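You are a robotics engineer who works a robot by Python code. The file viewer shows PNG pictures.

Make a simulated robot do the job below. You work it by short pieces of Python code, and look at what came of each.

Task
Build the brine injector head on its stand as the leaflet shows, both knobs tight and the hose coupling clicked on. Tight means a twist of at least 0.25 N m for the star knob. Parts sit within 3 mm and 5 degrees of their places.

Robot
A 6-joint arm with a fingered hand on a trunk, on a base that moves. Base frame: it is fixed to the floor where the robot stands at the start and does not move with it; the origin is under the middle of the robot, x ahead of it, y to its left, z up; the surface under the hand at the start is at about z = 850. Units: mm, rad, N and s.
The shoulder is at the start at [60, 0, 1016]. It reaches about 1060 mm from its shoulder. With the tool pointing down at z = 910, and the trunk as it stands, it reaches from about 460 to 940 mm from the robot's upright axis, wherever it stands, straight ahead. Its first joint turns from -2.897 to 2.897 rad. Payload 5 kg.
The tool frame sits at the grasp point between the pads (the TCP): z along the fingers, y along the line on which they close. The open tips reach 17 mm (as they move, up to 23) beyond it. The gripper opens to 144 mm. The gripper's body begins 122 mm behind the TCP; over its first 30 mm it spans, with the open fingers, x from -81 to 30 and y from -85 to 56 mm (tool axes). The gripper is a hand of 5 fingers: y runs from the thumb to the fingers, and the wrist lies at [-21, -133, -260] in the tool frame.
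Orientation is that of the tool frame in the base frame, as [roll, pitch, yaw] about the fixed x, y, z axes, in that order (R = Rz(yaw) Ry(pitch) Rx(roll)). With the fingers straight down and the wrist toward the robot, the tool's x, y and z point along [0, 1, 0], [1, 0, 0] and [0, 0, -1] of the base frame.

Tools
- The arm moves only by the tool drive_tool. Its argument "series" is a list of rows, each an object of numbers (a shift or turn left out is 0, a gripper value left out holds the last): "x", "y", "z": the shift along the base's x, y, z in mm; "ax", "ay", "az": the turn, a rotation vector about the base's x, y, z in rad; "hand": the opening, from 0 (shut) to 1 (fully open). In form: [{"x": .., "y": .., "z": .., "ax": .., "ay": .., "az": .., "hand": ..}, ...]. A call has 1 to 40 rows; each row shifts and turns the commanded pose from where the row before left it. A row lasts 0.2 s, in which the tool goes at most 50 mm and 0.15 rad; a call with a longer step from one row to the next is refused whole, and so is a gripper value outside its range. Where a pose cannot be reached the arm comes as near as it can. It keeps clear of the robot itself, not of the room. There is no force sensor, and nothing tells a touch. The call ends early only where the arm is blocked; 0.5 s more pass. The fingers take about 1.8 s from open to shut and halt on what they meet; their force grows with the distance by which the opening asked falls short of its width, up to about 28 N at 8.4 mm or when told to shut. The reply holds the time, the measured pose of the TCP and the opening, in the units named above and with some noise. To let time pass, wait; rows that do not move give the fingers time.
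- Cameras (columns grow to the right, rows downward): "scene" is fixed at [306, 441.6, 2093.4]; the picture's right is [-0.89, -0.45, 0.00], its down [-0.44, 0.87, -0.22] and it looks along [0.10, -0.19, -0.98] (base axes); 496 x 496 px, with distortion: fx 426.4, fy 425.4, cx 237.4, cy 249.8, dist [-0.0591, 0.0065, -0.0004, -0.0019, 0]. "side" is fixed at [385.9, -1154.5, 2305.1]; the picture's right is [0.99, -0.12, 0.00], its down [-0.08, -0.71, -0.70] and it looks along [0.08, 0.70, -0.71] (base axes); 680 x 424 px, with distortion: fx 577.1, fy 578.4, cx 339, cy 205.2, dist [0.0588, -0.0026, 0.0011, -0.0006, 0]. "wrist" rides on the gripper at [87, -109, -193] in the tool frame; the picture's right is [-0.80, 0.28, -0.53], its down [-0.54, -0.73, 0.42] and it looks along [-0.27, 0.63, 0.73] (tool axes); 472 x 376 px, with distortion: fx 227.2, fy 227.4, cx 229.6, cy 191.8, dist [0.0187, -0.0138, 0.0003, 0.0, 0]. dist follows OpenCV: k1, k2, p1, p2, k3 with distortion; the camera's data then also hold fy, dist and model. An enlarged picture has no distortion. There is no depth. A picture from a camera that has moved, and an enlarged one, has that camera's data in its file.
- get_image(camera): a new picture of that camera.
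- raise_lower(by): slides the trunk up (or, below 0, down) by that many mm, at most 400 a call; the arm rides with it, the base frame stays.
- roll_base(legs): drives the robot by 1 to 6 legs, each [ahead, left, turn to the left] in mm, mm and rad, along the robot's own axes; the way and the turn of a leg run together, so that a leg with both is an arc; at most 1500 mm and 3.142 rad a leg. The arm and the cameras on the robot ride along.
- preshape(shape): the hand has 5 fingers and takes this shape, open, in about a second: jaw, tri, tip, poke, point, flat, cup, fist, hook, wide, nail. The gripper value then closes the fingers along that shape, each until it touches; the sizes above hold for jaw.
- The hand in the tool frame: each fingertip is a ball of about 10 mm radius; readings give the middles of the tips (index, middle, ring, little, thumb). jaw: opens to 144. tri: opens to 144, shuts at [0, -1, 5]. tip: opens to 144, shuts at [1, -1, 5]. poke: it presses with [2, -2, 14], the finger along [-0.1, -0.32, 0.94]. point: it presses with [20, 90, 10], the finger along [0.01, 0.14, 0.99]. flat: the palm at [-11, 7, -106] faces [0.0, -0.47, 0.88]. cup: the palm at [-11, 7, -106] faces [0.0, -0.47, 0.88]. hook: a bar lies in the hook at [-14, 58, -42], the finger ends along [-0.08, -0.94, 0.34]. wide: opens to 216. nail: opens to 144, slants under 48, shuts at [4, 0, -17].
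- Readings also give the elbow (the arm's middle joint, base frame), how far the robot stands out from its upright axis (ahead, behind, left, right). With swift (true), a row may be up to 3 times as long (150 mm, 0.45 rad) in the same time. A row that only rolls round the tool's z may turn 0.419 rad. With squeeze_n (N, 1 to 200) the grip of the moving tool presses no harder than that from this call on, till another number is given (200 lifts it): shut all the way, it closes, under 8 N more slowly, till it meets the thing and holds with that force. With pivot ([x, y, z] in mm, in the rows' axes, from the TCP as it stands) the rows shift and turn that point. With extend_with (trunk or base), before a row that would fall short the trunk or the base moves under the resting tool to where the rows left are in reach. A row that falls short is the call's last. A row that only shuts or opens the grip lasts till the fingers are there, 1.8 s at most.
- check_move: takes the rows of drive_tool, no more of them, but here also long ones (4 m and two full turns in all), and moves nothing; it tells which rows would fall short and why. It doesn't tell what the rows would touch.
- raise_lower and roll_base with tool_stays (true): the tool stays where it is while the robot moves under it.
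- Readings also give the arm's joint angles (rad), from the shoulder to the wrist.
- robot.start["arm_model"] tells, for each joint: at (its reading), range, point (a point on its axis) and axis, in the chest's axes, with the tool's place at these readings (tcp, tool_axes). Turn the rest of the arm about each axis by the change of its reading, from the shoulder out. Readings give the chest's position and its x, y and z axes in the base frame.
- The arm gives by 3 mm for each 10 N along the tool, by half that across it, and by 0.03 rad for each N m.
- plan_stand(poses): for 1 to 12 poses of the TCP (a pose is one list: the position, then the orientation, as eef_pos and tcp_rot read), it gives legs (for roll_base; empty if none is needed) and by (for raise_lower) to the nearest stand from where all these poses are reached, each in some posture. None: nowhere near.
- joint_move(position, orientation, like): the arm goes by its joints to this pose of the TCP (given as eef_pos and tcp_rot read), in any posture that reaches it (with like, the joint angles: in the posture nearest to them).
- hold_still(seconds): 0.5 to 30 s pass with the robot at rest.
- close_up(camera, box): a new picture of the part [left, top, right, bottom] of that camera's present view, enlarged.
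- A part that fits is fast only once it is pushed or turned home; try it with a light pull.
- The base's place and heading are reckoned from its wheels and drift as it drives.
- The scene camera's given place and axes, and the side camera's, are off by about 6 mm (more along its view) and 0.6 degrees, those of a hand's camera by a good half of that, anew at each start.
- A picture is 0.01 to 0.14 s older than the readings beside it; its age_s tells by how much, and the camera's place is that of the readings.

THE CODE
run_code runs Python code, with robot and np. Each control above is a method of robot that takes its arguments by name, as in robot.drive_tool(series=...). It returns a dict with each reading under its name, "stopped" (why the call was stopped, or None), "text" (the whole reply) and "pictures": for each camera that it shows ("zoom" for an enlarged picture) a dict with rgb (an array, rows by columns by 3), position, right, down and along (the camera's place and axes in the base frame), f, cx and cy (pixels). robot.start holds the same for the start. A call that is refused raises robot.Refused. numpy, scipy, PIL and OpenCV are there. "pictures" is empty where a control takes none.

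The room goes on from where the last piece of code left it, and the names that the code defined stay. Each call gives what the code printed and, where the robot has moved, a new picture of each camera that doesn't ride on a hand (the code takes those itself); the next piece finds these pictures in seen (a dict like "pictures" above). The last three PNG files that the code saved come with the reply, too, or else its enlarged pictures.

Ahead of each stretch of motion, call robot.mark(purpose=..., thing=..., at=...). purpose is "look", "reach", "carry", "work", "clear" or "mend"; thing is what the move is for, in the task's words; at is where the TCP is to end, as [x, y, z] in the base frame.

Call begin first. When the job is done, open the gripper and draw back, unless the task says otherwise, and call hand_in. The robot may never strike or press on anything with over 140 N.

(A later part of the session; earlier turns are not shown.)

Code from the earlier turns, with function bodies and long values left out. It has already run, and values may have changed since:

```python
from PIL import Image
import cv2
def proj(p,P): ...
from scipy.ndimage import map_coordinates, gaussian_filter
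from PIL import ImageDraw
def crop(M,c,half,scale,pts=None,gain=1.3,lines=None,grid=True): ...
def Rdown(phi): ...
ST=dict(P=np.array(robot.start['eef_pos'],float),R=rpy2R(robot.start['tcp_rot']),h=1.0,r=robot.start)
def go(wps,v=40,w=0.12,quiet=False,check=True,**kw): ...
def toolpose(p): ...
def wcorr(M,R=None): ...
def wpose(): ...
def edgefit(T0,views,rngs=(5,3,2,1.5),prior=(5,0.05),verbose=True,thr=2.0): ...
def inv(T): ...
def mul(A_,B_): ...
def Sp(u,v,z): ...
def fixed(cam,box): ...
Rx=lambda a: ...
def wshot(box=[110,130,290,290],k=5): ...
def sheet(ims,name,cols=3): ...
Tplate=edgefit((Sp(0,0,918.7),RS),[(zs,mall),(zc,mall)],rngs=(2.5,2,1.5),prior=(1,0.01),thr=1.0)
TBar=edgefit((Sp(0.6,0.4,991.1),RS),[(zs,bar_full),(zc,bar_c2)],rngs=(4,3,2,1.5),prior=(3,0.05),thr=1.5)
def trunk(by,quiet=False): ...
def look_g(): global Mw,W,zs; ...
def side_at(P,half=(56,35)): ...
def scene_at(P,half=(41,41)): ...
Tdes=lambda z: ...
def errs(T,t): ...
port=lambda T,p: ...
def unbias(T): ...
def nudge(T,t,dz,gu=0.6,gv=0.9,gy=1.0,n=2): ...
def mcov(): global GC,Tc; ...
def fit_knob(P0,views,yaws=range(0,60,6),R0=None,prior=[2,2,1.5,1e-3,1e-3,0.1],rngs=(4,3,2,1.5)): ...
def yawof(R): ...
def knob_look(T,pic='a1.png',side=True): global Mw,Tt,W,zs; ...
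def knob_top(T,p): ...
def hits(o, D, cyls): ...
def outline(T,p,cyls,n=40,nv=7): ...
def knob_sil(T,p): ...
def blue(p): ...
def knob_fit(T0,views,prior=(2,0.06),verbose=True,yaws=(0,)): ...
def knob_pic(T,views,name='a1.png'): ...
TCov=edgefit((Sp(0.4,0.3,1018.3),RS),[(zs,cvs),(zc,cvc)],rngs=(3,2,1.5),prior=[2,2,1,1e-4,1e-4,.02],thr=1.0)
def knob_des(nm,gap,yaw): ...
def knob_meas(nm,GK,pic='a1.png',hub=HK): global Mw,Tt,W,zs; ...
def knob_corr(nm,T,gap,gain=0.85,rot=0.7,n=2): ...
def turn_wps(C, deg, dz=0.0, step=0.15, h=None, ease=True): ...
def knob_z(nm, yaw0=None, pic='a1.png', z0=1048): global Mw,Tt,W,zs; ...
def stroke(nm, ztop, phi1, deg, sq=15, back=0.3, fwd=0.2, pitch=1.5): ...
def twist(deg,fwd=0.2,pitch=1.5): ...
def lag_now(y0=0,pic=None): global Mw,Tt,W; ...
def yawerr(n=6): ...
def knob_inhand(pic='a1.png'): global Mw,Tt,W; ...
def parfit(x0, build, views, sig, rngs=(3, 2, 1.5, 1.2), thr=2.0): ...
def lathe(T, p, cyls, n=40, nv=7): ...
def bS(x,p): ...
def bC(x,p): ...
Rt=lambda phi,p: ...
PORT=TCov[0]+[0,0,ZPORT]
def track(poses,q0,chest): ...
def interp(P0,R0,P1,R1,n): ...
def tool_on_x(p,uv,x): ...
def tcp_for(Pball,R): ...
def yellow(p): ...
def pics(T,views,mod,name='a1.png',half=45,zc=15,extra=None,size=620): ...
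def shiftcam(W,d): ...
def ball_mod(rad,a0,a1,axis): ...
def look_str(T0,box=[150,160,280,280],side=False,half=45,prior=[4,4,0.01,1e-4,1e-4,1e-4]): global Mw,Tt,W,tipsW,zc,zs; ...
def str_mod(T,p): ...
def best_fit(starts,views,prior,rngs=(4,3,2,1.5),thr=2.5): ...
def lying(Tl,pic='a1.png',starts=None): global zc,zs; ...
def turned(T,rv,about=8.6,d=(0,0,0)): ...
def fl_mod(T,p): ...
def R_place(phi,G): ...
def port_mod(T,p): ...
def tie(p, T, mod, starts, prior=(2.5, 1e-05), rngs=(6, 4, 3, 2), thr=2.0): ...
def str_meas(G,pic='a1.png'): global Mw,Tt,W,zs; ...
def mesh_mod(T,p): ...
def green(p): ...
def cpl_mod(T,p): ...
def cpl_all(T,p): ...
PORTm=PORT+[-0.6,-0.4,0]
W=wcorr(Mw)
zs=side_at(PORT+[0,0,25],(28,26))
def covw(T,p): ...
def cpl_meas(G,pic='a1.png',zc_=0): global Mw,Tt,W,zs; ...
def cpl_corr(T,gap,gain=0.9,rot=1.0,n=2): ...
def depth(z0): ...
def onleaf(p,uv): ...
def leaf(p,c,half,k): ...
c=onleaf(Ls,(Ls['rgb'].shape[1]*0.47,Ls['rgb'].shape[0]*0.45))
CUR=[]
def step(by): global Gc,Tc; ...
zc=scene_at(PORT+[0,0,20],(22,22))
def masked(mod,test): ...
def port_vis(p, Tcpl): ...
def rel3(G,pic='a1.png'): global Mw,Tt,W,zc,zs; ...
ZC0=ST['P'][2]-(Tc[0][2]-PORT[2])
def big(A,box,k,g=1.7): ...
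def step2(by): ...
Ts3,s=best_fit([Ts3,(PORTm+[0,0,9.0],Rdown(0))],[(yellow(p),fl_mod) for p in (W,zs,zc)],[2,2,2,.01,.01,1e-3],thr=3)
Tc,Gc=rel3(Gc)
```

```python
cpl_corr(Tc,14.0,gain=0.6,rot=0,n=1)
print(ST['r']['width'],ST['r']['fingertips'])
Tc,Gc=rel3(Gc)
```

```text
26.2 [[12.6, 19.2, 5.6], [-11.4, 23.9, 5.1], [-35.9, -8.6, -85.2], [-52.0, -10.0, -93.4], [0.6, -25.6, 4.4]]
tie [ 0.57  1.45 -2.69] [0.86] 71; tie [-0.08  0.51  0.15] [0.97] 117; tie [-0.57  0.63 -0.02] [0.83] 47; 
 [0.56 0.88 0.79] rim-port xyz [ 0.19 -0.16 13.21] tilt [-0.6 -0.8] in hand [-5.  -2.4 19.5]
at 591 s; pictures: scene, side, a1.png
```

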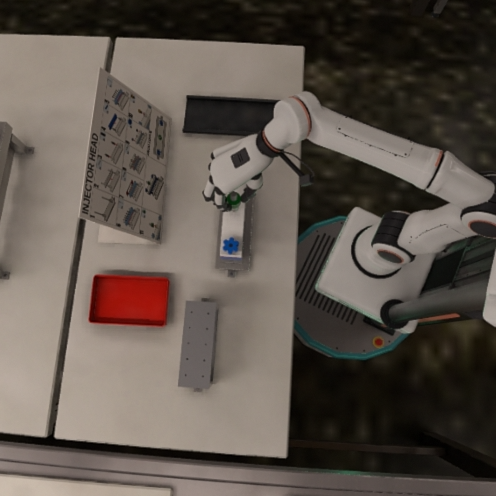

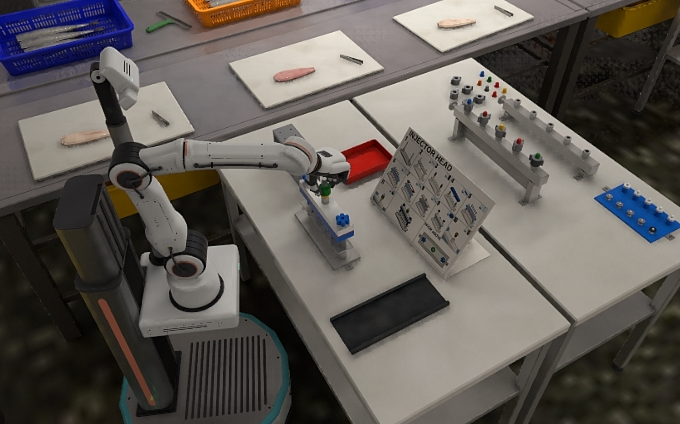

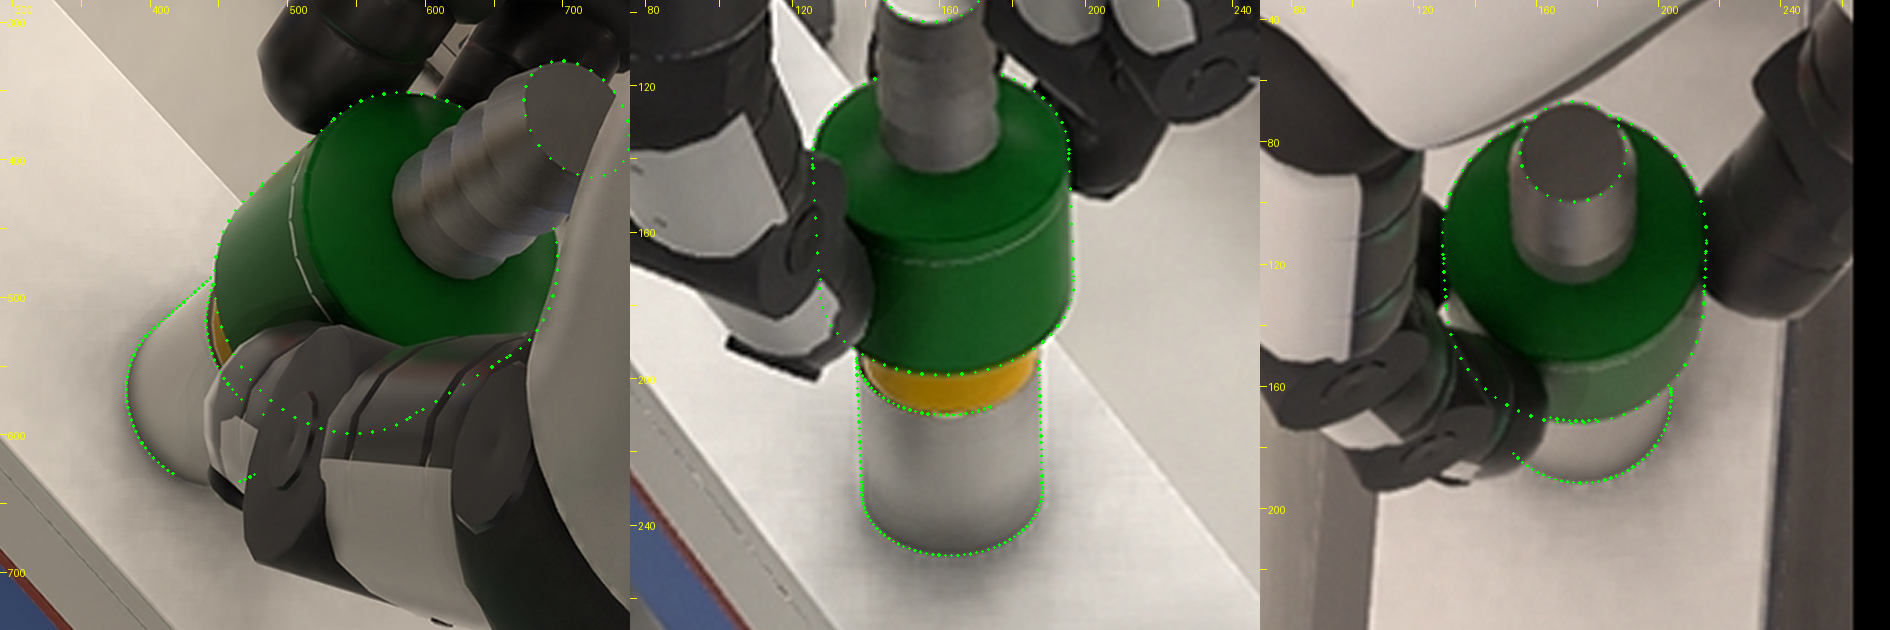

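```python
ZC0=ST['P'][2]-(Tc[0][2]-PORT[2]);d=depth(13.2);ZC0-=d-(ST['P'][2]-ZC0);CUR=[(d,d,0,0)]
def step2(by):
    trunk(by,quiet=True);d=depth(CUR[-1][1]+0.7*by);CUR.append((ST['P'][2]-ZC0,d,0,0));return d-(ST['P'][2]-ZC0)
for by in (-5.5,-3,-3,-2.5,-2.5,-2.5,-2.5,-2.0):
    g=step2(by)
    if g>1.1: break
print(ST['r']['width'],ST['r']['fingertips'])
Tc,Gc=rel3(Gc)
```

```text
rim depth 12.61 score 0.78 commanded 13.21 give -0.6
rim depth 6.27 score 0.76 commanded 7.11 give -0.84
rim depth 4.28 score 0.78 commanded 4.11 give 0.16
rim depth 1.13 score 0.81 commanded 1.11 give 0.01
rim depth -1.29 score 0.81 commanded -1.39 give 0.1
rim depth -4.18 score 0.83 commanded -3.89 give -0.29
rim depth -6.07 score 0.8 commanded -6.39 give 0.32
rim depth -8.26 score 0.78 commanded -8.89 give 0.63
rim depth -10.36 score 0.79 commanded -10.89 give 0.53
26.2 [[12.6, 19.2, 5.6], [-11.4, 23.9, 5.1], [-35.9, -8.6, -85.2], [-52.0, -10.0, -93.4], [0.6, -25.6, 4.4]]
tie [-0.28 -0.68 -0.04] [0.84] 25; tie [-0.14  0.52  0.16] [0.93] 58; Traceback (most recent call last):
  File "code213", line 6, in tie
    T2,s=best_fit([(T[0]+np.array(d,float),T[1]) for d in starts],[(p,mod)],prior,rngs=rngs,thr=thr);return shiftcam(p,T[0]-T2[0]),(T[0]-T2[0]).round(2),s
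         ~~~~~~~~^^^^^^^^^^^^^^^^^^^^^^^^^^^^^^^^^^^^^^^^^^^^^^^^^^^^^^^^^^^^^^^^^^^^^^^^^^^^^^^^^^^
  File "code205", line 11, in best_fit
    T=edgefit(T0,views,rngs=rngs,prior=prior,thr=thr,verbose=False);s=[x.mean() for x in fitscore(T,views,0.7)]
  File "code24", line 36, in edgefit
    q,n,ok=search(p,T[0]+Pm@T[1].T,Tm@T[1].T,rng,thr);D.append((p,Pm[ok],q[ok],n[ok],len(ok)))
           ~~~~~~^^^^^^^^^^^^^^^^^^^^^^^^^^^^^^^^^^^^
  File "code24", line 23, in search
    g=g+cv2.remap(im,Q[...,0],Q[...,1],cv2.INTER_CUBIC,borderMode=cv2.BORDER_REPLICATE)/3
        ~~~~~~~~~^^^^^^^^^^^^^^^^^^^^^^^^^^^^^^^^^^^^^^^^^^^^^^^^^^^^^^^^^^^^^^^^^^^^^^
cv2.error: OpenCV(4.12.0) /io/opencv/modules/imgproc/src/imgwarp.cpp:1703: error: (-215:Assertion failed) !_map1.empty() in function 'remap'
at 596 s; pictures: scene, side, 4323_zoom.png, 4326_zoom.png, 4329_zoom.png
```

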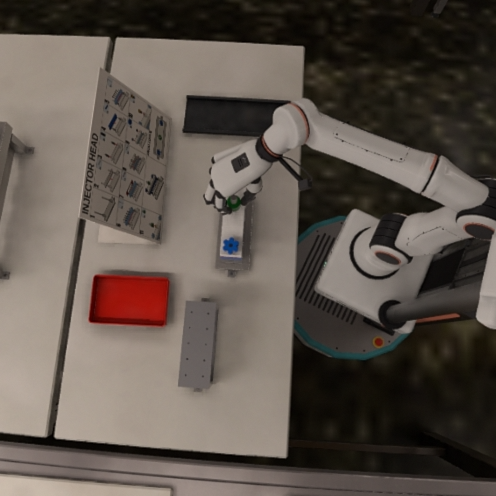

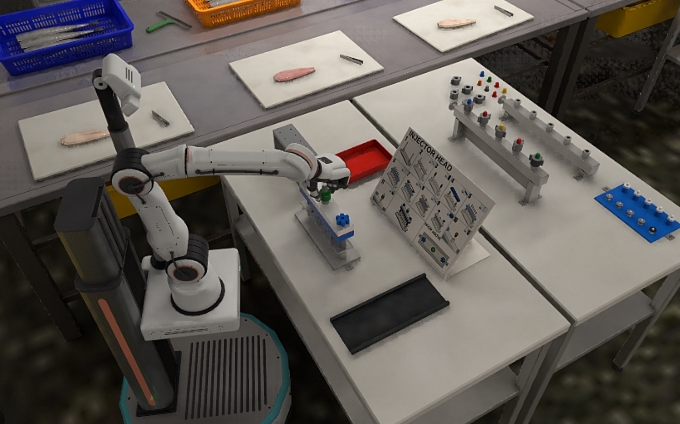

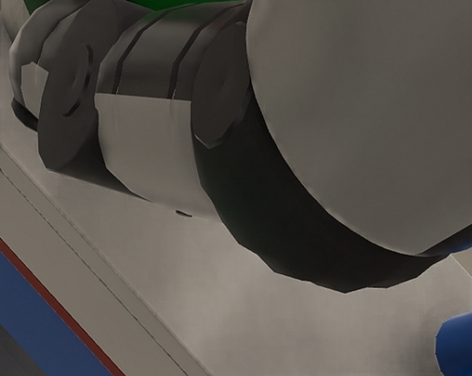

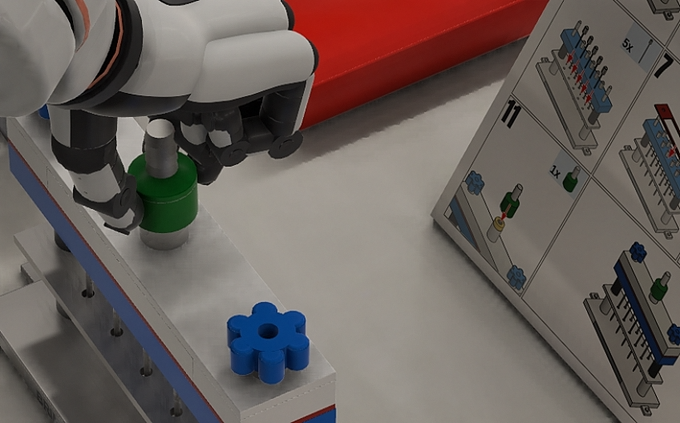

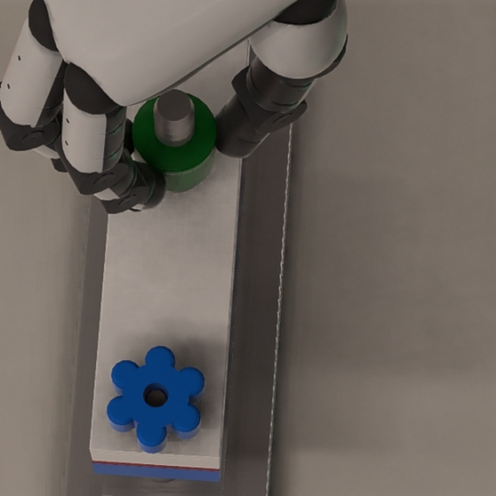

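```python
def two(z0):
    # coupling's place from the side and scene cameras alone
    a=shiftcam(side_at(PORT+[0,0,10],(20,20)),np.array([-0.08,0.5,0.15]));b=shiftcam(scene_at(PORT+[0,0,10],(18,18)),np.array([-0.6,0.62,-0.03]))
    T,s=best_fit([(PORTm+[0,0,z0+dz],np.eye(3)) for dz in (-1,0,1)],[(a,cpl_all),(b,cpl_all)],[2,2,2,.04,.04,1e-4],rngs=(3,2,1.5),thr=2)
    print('   two views',s,(T[0]-PORTm).round(2),'tilt',np.degrees(T[1][:2,2]).round(1),'cmd',round(ST['P'][2]-ZC0,2));return T,a,b
T,a,b=two(-10.4)
for by in (-1.1,-1.1):
    step2(by);T,a,b=two(CUR[-1][1])
pics(T,[a,b],cpl_all,half=40,zc=20,size=700)
```

```text
two views [0.88 0.67] [  0.05   0.22 -10.09] tilt [-0.3 -0.8] cmd -10.89
rim depth -12.31 score 0.81 commanded -11.99 give -0.32
   two views [0.88 0.68] [  0.14  -0.45 -11.36] tilt [-0.4 -0.9] cmd -11.99
rim depth -13.06 score 0.81 commanded -13.09 give 0.03
   two views [0.85 0.71] [ -0.25  -0.28 -12.17] tilt [-0.5 -1. ] cmd -13.09
at 597 s; pictures: scene, side, a1.png
```

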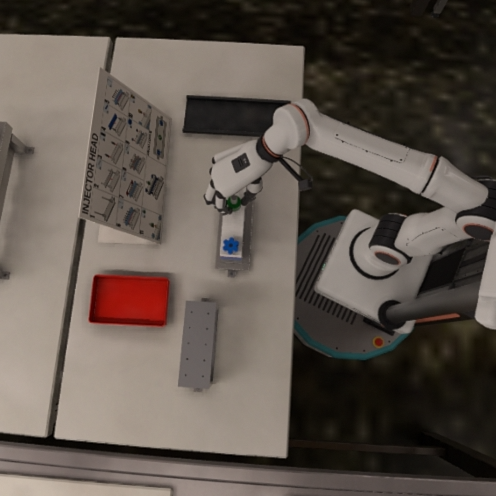

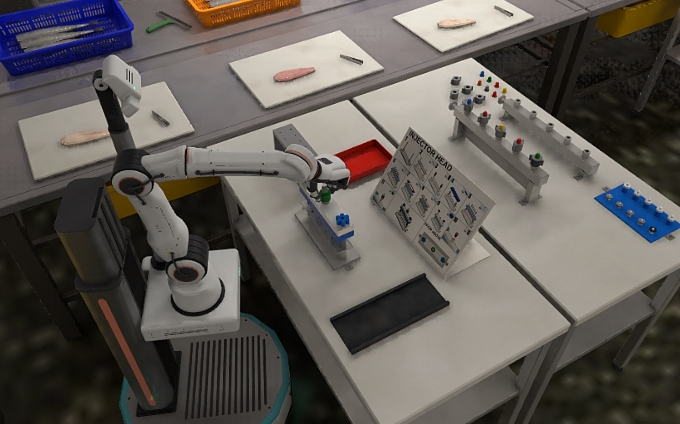

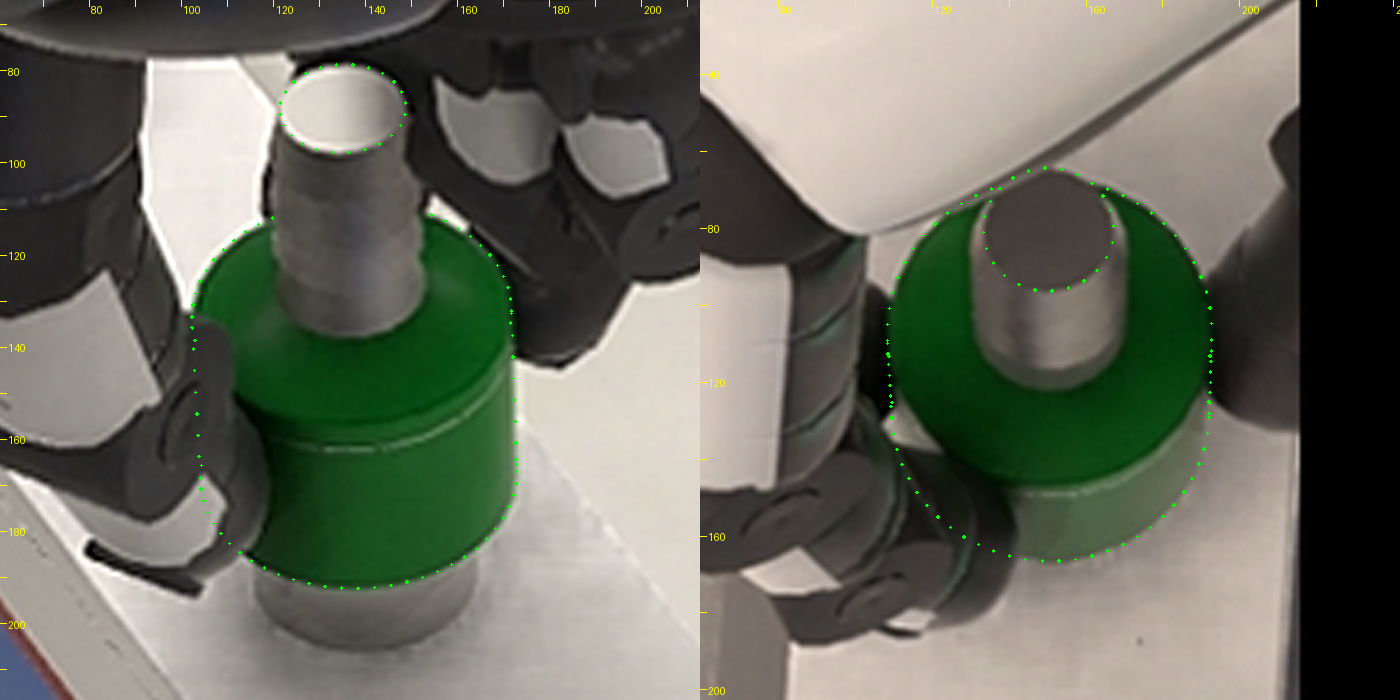

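```python
step2(-3.0);T,a,b=two(-12.9)
step2(-3.0);T,a,b=two(-12.9)
Tc,Gc=cpl_meas(Gc);print(ST['r']['width'],ST['r']['fingertips'],ST['mP']-ST['P'])
```

```text
rim depth -14.14 score 0.89 commanded -16.09 give 1.95
   two views [0.88 0.74] [ -0.32  -0.64 -13.24] tilt [ 0.3 -0.2] cmd -16.09
rim depth -14.12 score 0.75 commanded -19.09 give 4.97
   two views [0.76 0.69] [ -0.31  -0.59 -13.26] tilt [ 0.3 -0.2] cmd -19.09
wrist tie [-0.73  0.8   1.99] [0.94]
[0.58 0.77] rim-port xyz [ -0.18  -1.33 -12.92] rim-aim [-0.18 -1.33] tilt x,y deg [ 0.4 -0. ] in hand [-5.5 -1.8 16.5] [4.2 4.7] tool-cmd [-1.6 -2.1  1.9] read-cmd [-0.9 -2.9 -0.1]
26.1 [[12.6, 19.2, 5.6], [-11.4, 23.9, 5.1], [-35.7, -9.1, -85.3], [-51.2, -10.9, -93.7], [0.6, -25.6, 4.4]] [-0.67 -3.27  0.7 ]
at 599 s; pictures: scene, side, a1.png
```

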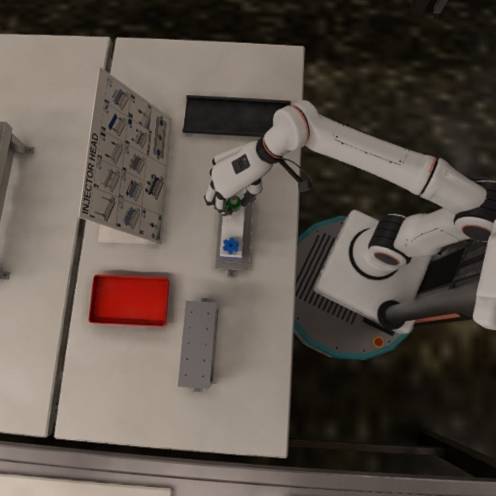

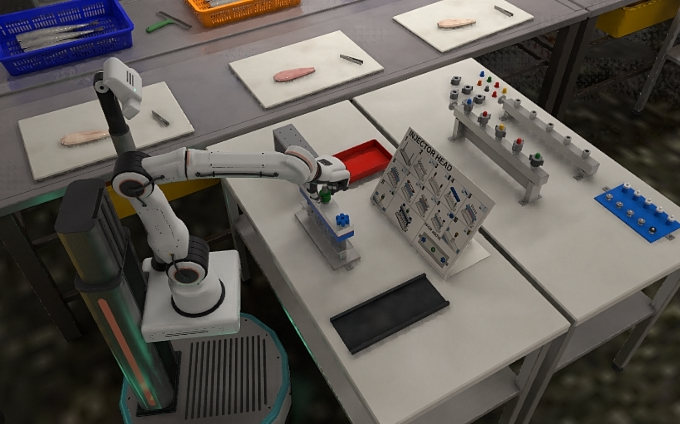

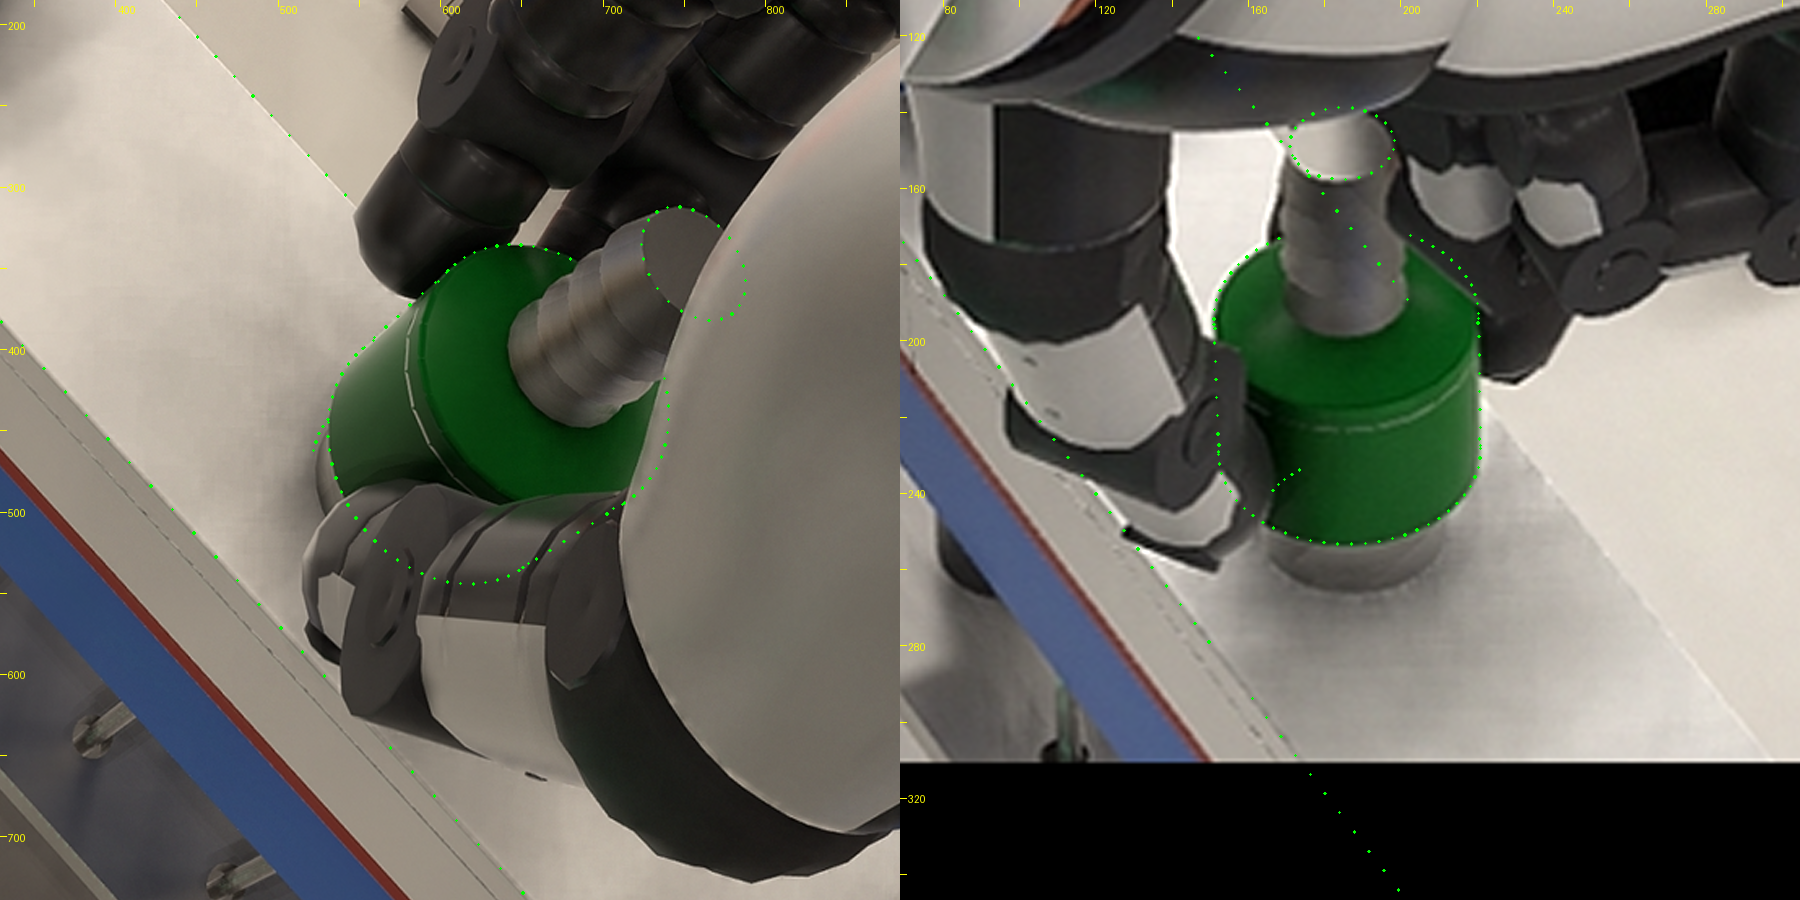

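```python
acc=0
for i in range(3):
    Ls=fixed('side',[380,196,436,256]);acc=acc+leaf(Ls,c+[-10,-25],(56,60),8)/3
im=Image.fromarray(np.clip(acc*1.7,0,255).astype('uint8'));d=ImageDraw.Draw(im)
for y in range(0,im.height,50): d.line([(0,y),(8,y)],fill=(255,0,0));d.text((10,y-5),str(y),fill=(255,0,0))
for x in range(0,im.width,50): d.line([(x,0),(x,8)],fill=(255,0,0));d.text((x,10),str(x),fill=(255,0,0))
zb=side_at(Sp(-30,0,940),(48,55))
sheet([im,crop(zb,np.array(zb['rgb'].shape[1::-1])/2,np.array(zb['rgb'].shape[1::-1])/2,1.45,gain=1.5)],'a1.png')
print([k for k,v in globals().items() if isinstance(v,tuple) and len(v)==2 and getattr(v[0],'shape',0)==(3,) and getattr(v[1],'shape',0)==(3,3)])
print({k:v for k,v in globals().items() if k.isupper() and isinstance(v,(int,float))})
```

```text
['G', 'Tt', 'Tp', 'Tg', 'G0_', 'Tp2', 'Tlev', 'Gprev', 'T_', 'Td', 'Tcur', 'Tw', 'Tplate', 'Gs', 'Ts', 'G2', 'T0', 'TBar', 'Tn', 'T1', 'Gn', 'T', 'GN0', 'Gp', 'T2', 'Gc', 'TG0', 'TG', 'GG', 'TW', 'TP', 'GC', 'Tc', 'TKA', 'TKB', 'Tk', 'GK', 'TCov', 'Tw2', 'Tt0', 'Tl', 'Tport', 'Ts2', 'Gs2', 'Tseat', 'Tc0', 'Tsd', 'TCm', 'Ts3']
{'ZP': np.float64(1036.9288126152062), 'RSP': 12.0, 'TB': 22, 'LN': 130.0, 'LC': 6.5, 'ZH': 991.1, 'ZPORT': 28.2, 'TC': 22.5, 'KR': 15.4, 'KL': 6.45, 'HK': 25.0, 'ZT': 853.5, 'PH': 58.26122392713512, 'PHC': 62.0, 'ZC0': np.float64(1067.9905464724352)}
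at 599 s; pictures: a1.png
```

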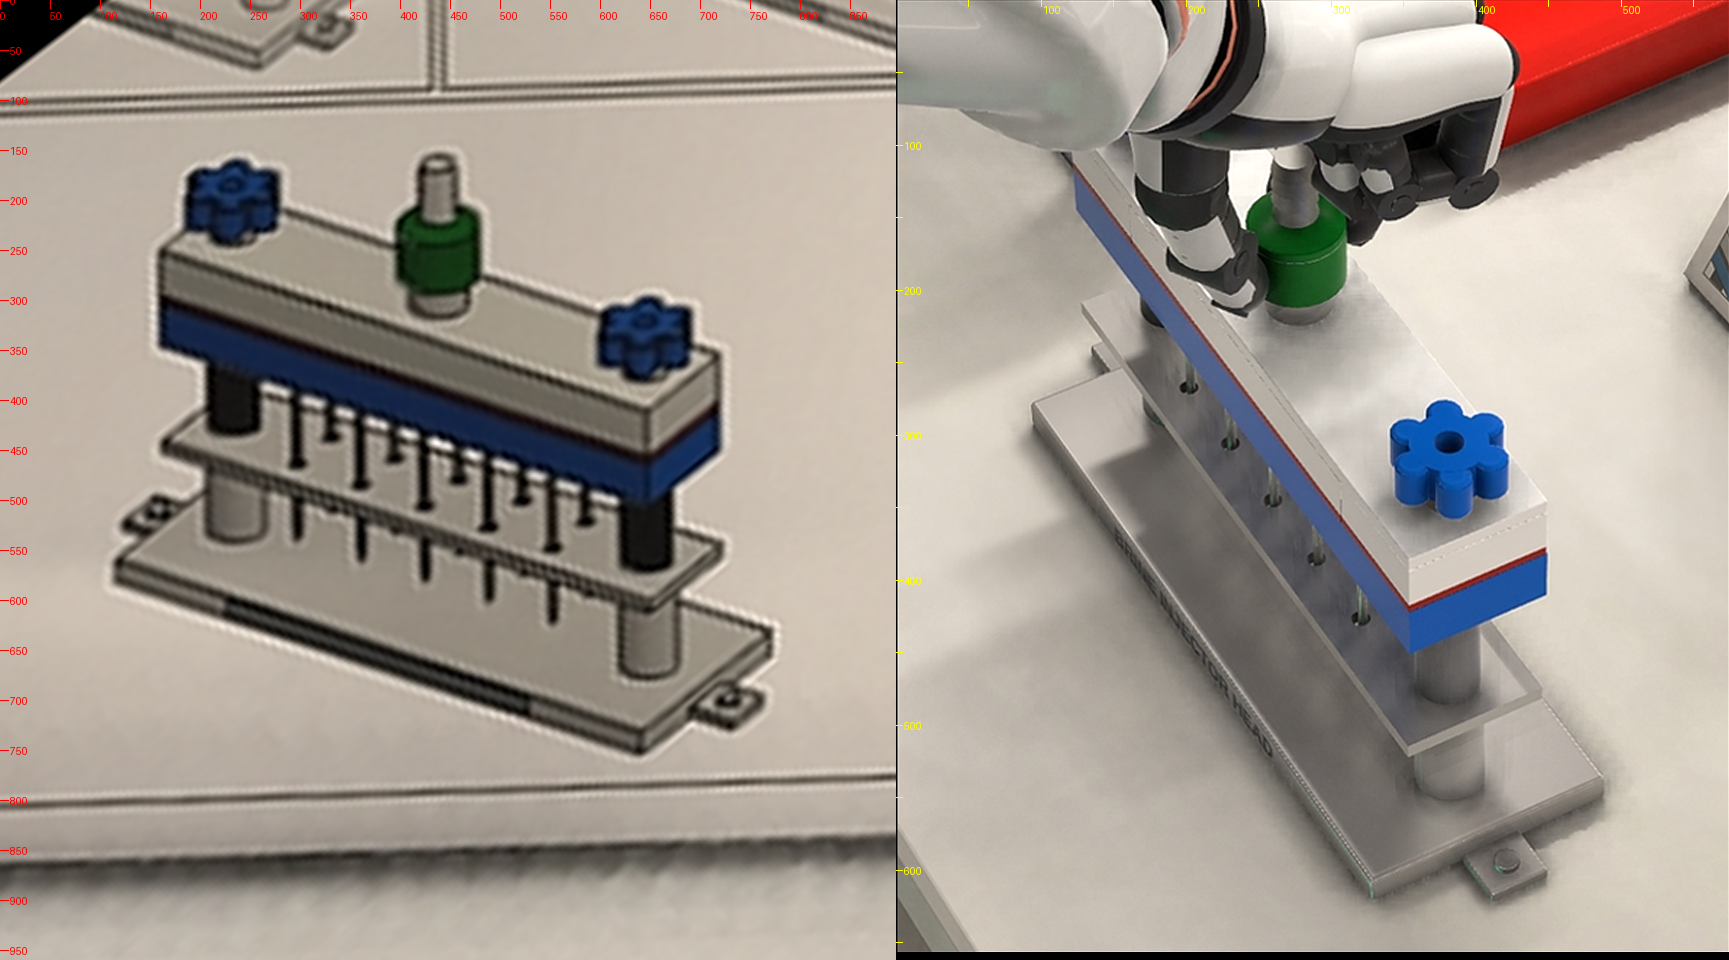

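```python
print('plate',Tplate[0],'bar',TBar[0],'cover',TCov[0])
A_=np.asarray(acc,'float32').mean(2);ridge=gaussian_filter(A_,4)-gaussian_filter(A_,1.2)
def dproj(x,P):
    s,A,E,x0,y0,sh,k=x;U=-P[:,0];V=P[:,1];Z=P[:,2]
    X_=s*(U*np.cos(A)+V*np.sin(A));Y_=s*(U*np.sin(A)*np.sin(E)-V*np.cos(A)*np.sin(E)-Z*np.cos(E))
    return np.c_[x0+X_,y0+k*Y_+sh*X_]
obs=[((130,-28,0),(162,252)),((-130,-28,0),(649,409)),((-130,28,0),(719,350))]
x=np.array([2.287,np.radians(35),np.radians(30),440.5,301,-0.032,1.0])
def ring(r,z,u=0,a0=0,a1=360,n=30):
    a=np.radians(np.linspace(a0,a1,n));return np.c_[u+r*np.cos(a),r*np.sin(a),np.full(n,z)]
def box(z,hl=130,hw=28): return np.array([[hl,-hw,z],[-hl,-hw,z],[-hl,hw,z]])
K=4;bx=(140,130,740,420)
im=Image.fromarray(np.clip(acc*1.9,0,255).astype('uint8')).crop(bx);im=im.resize((im.width*3,im.height*3),Image.BICUBIC);d=ImageDraw.Draw(im)
def dots(P,col):
    for p_ in dproj(x,P): X_,Y_=(p_[0]-bx[0]+.5)*3,(p_[1]-bx[1]+.5)*3;d.ellipse([X_-1.5,Y_-1.5,X_+1.5,Y_+1.5],fill=col)
for a_,b_ in (((130,-28,0),(-130,-28,0)),((-130,-28,0),(-130,28,0)),((130,28,0),(-130,28,0)),((130,-28,-22.5),(-130,-28,-22.5)),((130,-28,-47.3),(-130,-28,-47.3))): dots(np.linspace(a_,b_,40),(255,255,0))
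g=14.9
for r,z in ((13,0),(18,g),(18,g+25.8),(7,g+58)): dots(ring(r,z),(255,0,0))
for u in (110,-110): dots(ring(5,25.3,u),(255,255,0));dots(ring(21.8,25.3,u),(255,255,0))
im.save('a1.png')
```

```text
plate [485.51 134.06 919.09] bar [486.26 135.28 990.9 ] cover [ 486.61  135.22 1018.55]
at 599 s; pictures: a1.png
```

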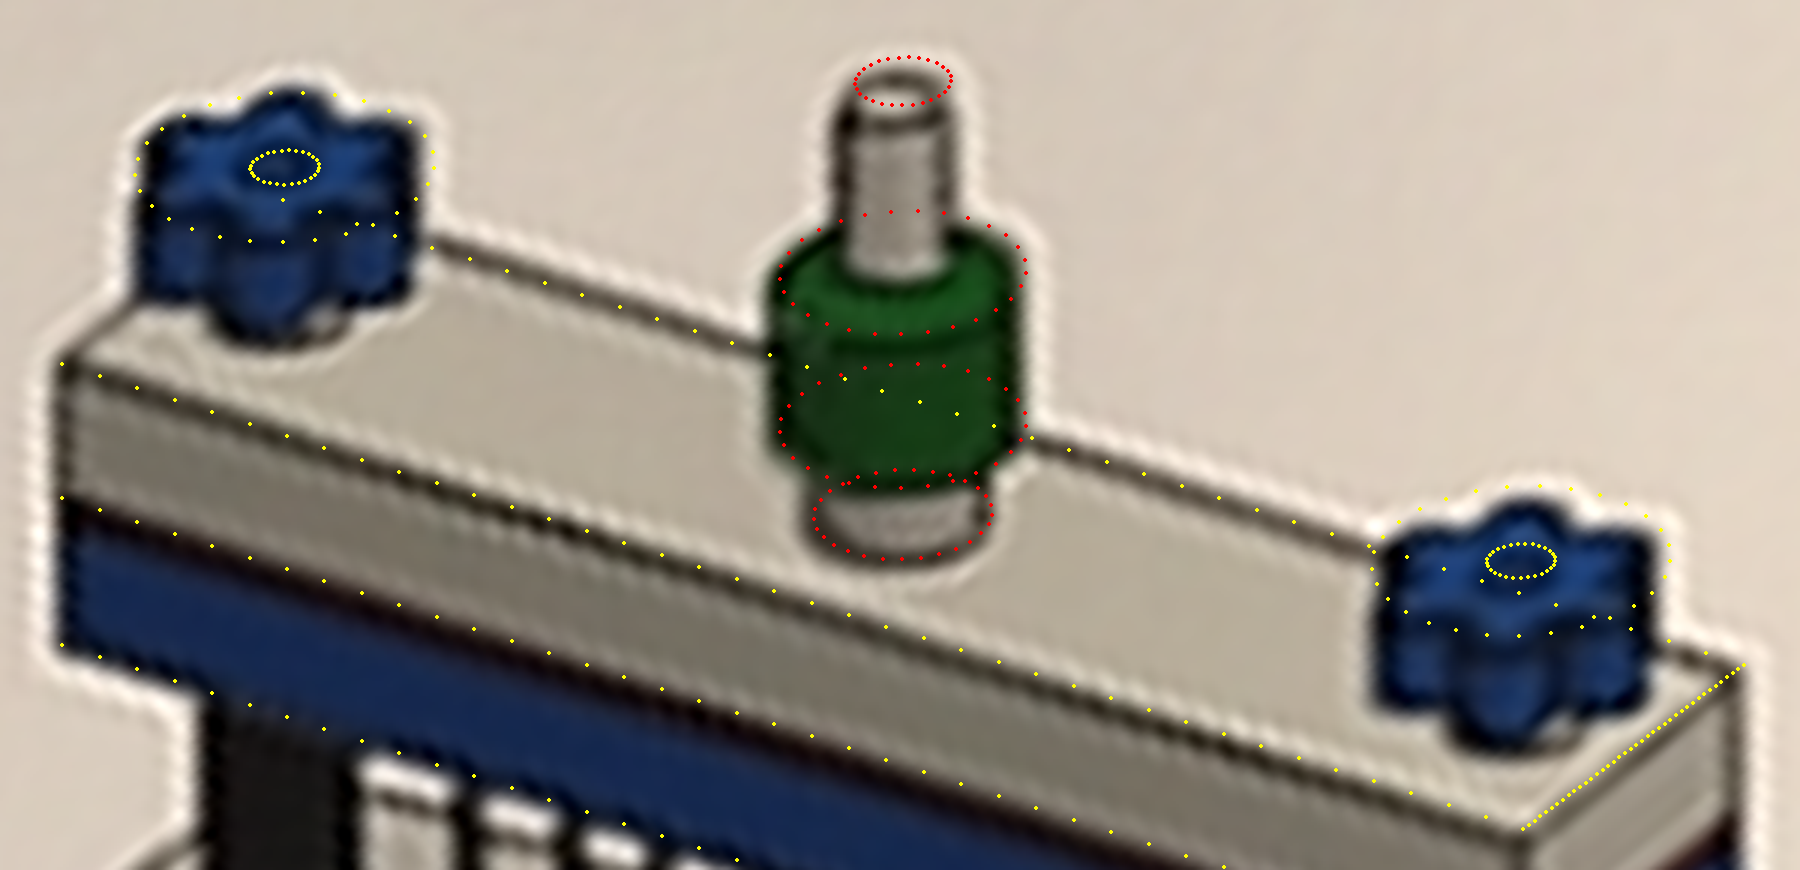

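```python
Tt=toolpose(W);Cc=PORTm+[-0.2,-0.5,-13.25]
OFFC=np.array([-1.2,-1.4,1.2])   # tool minus command around here
robot.mark(purpose='mend',thing='hose coupling, grip it afresh and square',at=(Cc+[0,0,23]).tolist())
go([dict(h=0.37,n=1),dict(P=Cc+[0,0,23.0]-OFFC+Rdown(45)@np.array([0.5,1.0,0]),R=Rdown(45),n=3)],squeeze_n=9)
T,a,b=two(-13.2)
Gc=(np.array([0,-1,23.]),Rx(180))
Tc,Gc=cpl_meas(Gc)
```

```text
check: every row is in reach
fingertips at the last pose, as now bent (base frame): [[492.0, 157.0, 1048.0], [513.0, 142.0, 1049.0], [506.0, 102.0, 1139.0], [516.0, 91.0, 1147.0], [468.0, 116.0, 1050.0]]
t 601.1 stopped None P [ 487.6  132.1 1054.2] err [ 0.24 -4.68 -1.1 ] rot err mrad [ 1.    0.42 -2.19] w 53.0
  tips [[12.8, 36.5, 6.1], [-12.6, 35.9, 5.4], [-34.9, -9.8, -79.5], [-52.2, -11.0, -87.8], [-0.6, -38.9, 4.1]] q [-0.066, -0.288, 0.0, 1.927, 0.141, 1.22, -1.199] chest [-0.3, 0.7, 953.5]
   two views [0.88 0.78] [ -0.4   -0.72 -13.1 ] tilt [ 0.3 -0.1] cmd -12.69
wrist tie [ 0.06 -0.81  2.16] [0.94]
[0.74 0.84] rim-port xyz [ -0.39  -1.86 -12.5 ] rim-aim [-0.39 -1.86] tilt x,y deg [0.4 0.1] in hand [ 0.3 -1.1 21.9] [-0.2  0.3] tool-cmd [-0.7 -3.3  0.9] read-cmd [-0.8 -2.5 -1.3]
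at 601 s; pictures: scene, side, a1.png
```

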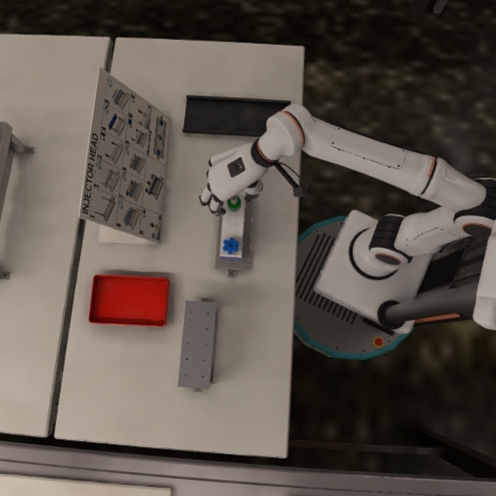

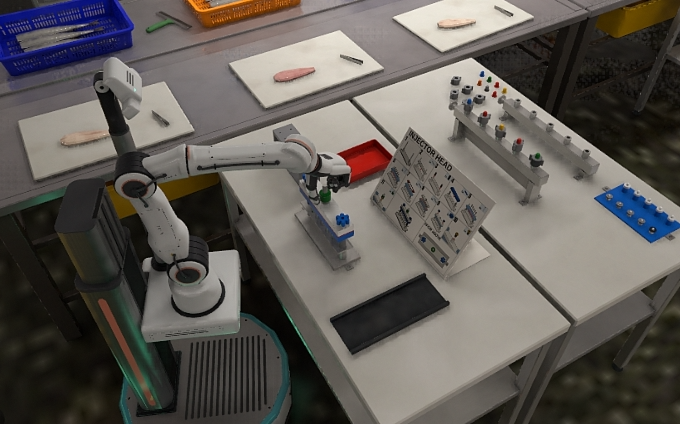

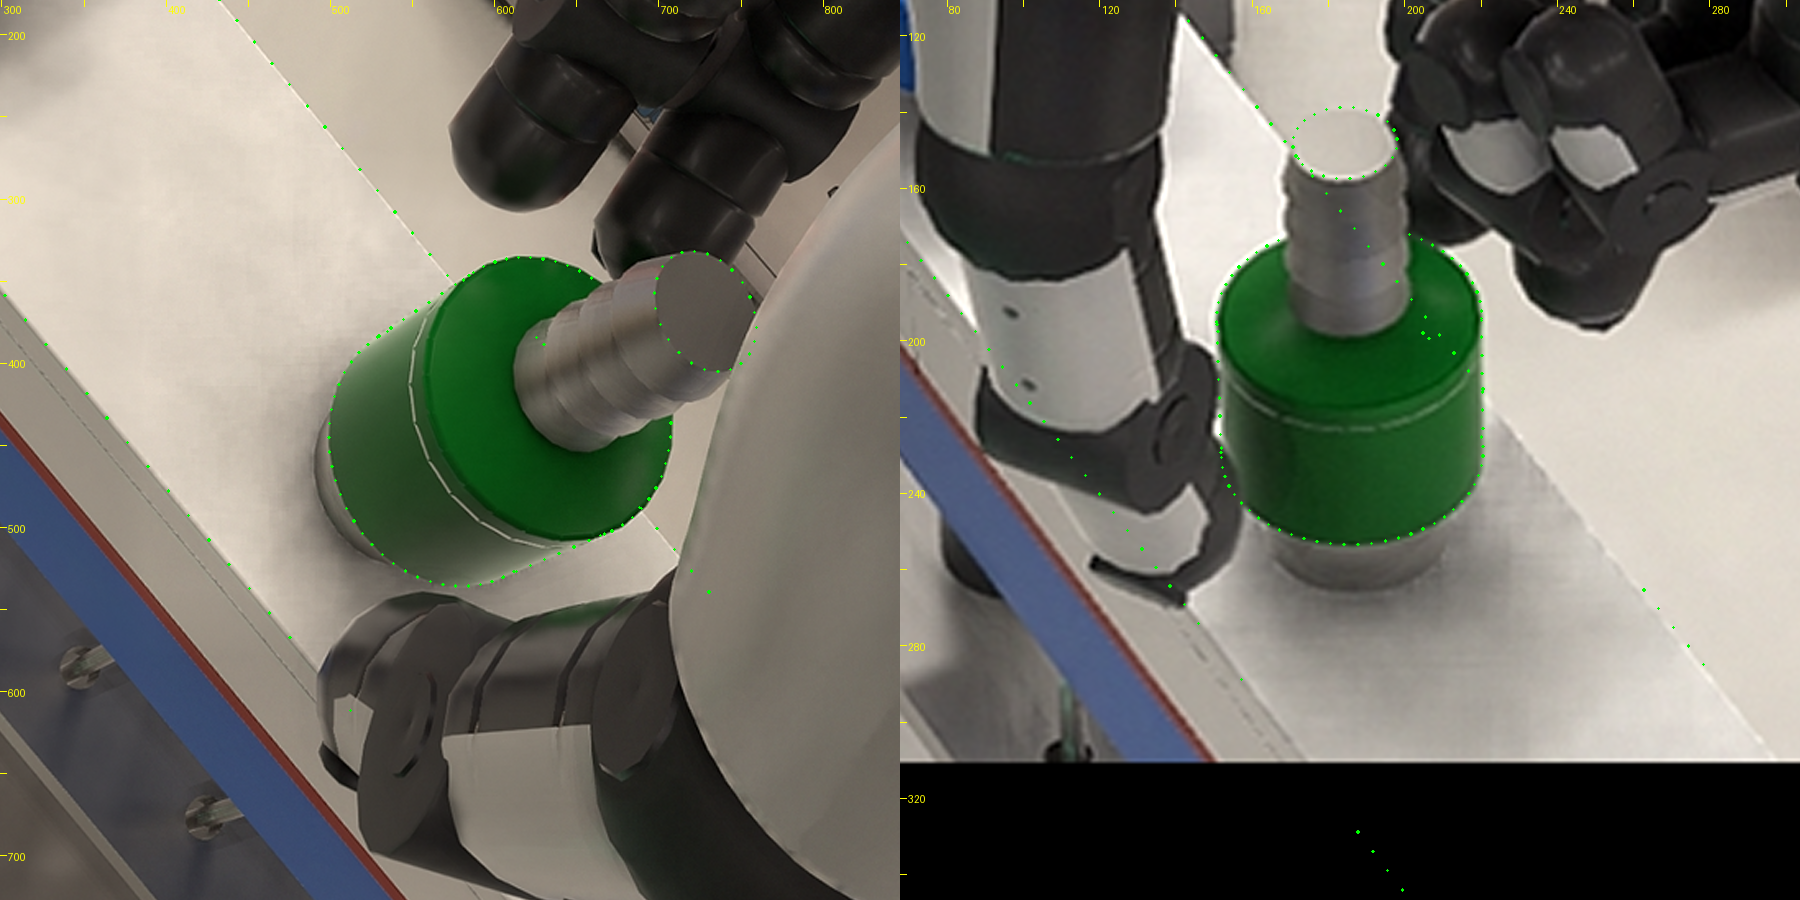

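```python
def facets(G,Ns=(16,18,20,24,28,32),pic=None):
    # turn of the coupling in the hand, from the corners of its faceted seam
    global Mf
    Mf=wshot([185,195,262,256],6);p=wcorr(Mf);Tt=toolpose(p)
    T=edgefit(mul(Tt,G),[(p,cpl_all)],rngs=(10,6,3,2),prior=[3,3,1,.02,.02,1e-4],thr=2,verbose=False);Gn=mul(inv(Tt),T)
    ex=Tt[1][:,0]-T[1][:,2]*(Tt[1][:,0]@T[1][:,2]);ex/=np.linalg.norm(ex);ey=np.cross(T[1][:,2],ex)
    th=np.radians(np.arange(-45,100,0.5));zz=np.arange(19.5,24.6,0.05)
    Pw=T[0]+17.95*(np.cos(th)[:,None,None]*ex+np.sin(th)[:,None,None]*ey)+zz[None,:,None]*T[1][:,2]
    uv=proj(p,Pw.reshape(-1,3)).reshape(len(th),len(zz),2).astype('float32');I=cv2.remap(np.asarray(p['rgb'],'float32')[...,[0,2]].mean(2),uv[...,0],uv[...,1],cv2.INTER_CUBIC)
    if pic: Image.fromarray(np.clip(I.T[::-1]*2.2,0,255).astype('uint8')).resize((len(th)*5,len(zz)*2),Image.BICUBIC).save(pic)
    return I,Gn
robot.mark(purpose='work',thing='press the hose coupling on until it clicks',at=(ST['P']-[0,0,4]).tolist())
go([dict(h=0,n=1)],squeeze_n=9)
T,a,b=two(-13.2);I0,Gc=facets(Gc,pic='a1.png');print(Gc[0].round(1))
z_free=np.mean([wpose()[0][2] for _ in range(3)])-ST['P'][2]
trunk(-2.0,quiet=True);trunk(-2.0,quiet=True)
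T,a,b=two(-13.2);I1,Gc=facets(Gc,pic='a2.png');print(Gc[0].round(1),'give',np.mean([wpose()[0][2] for _ in range(3)])-ST['P'][2]-z_free)
```

```text
check: every row is in reach
fingertips at the last pose, as now bent (base frame): [[504.0, 169.0, 1048.0], [522.0, 151.0, 1048.0], [505.0, 102.0, 1133.0], [516.0, 89.0, 1142.0], [461.0, 107.0, 1050.0]]
t 603.0 stopped None P [ 487.8  132.2 1053.9] err [ 0.44 -4.58 -1.4 ] rot err mrad [ 1.83 -0.42 -2.2 ] w 25.9
  tips [[13.7, 20.4, 5.4], [-12.4, 22.3, 4.7], [-35.3, -10.1, -86.6], [-51.0, -10.2, -95.8], [0.9, -26.6, 3.1]] q [-0.066, -0.288, 0.0, 1.929, 0.143, 1.218, -1.199] chest [-0.2, 0.8, 953.5]
   two views [0.82 0.64] [ -0.53  -0.69 -13.12] tilt [ 0.3 -0.2] cmd -12.69
[ 0.8 -2.1 20.4]
   two views [0.84 0.66] [ -0.46  -0.67 -13.28] tilt [ 0.1 -0.2] cmd -16.69
[ 0.5 -1.9 19.7] give 3.665472603219996
at 604 s; pictures: scene, side, a1.png, a2.png
```

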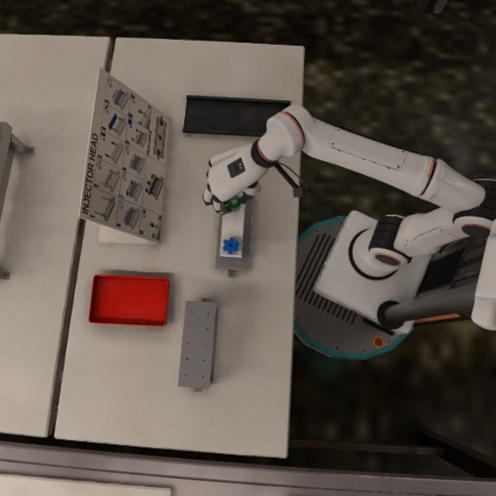

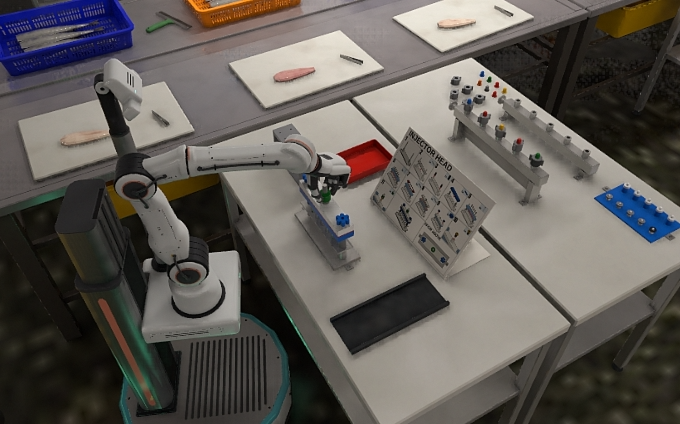

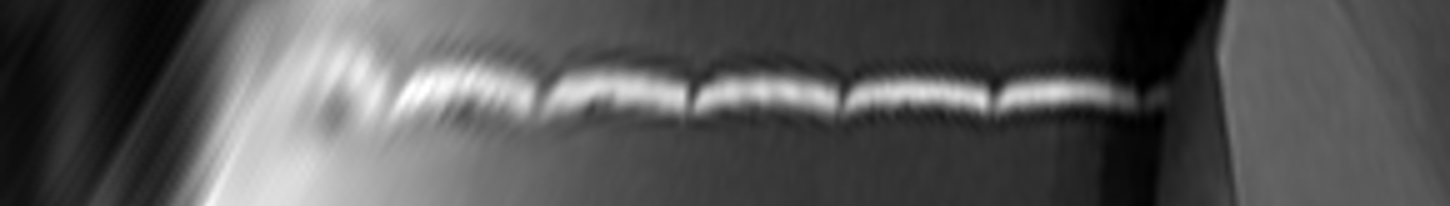

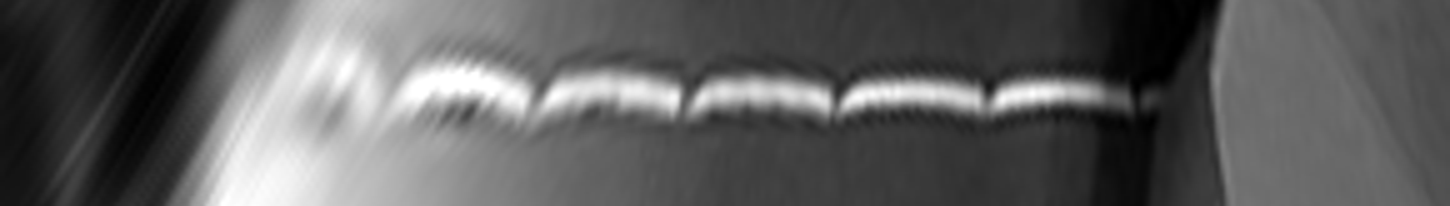

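```python
def phase(I):
    v=I[:,30:80].max(1);th=np.arange(-45,100,0.5);m=(th>2)&(th<60);v=v-gaussian_filter(v,10)
    return np.degrees(np.angle(-(v[m]*np.exp(1j*np.radians(th[m]*24))).sum()))/24
print(phase(I0),phase(I1))
C=ST['P']+ST['R']@np.array([0.5,-1.6,0])
go(turn_wps(C,-7,step=0.04),quiet=True)
T,a,b=two(-13.2);I2,Gc=facets(Gc,pic='a2.png');print(Gc[0].round(1),'phase',phase(I2),'yawerr',yawerr(),'give',np.mean([wpose()[0][2] for _ in range(3)])-ST['P'][2]-z_free,ST['r']['fingertips'])
```

```text
-6.5582246509451005 7.404799288491717
   two views [0.75 0.57] [ -0.5   -0.65 -13.24] tilt [ 0.3 -0.1] cmd -16.69
[ 0.3 -1.7 19.5] phase -5.14067168947302 yawerr -3.9285278009300693 give 3.632180152664887 [[13.7, 20.4, 5.4], [-14.0, 22.0, 4.5], [-36.7, -5.8, -92.9], [-53.0, -7.6, -100.2], [-0.5, -26.0, 4.0]]
at 606 s; pictures: scene, side, a2.png
```

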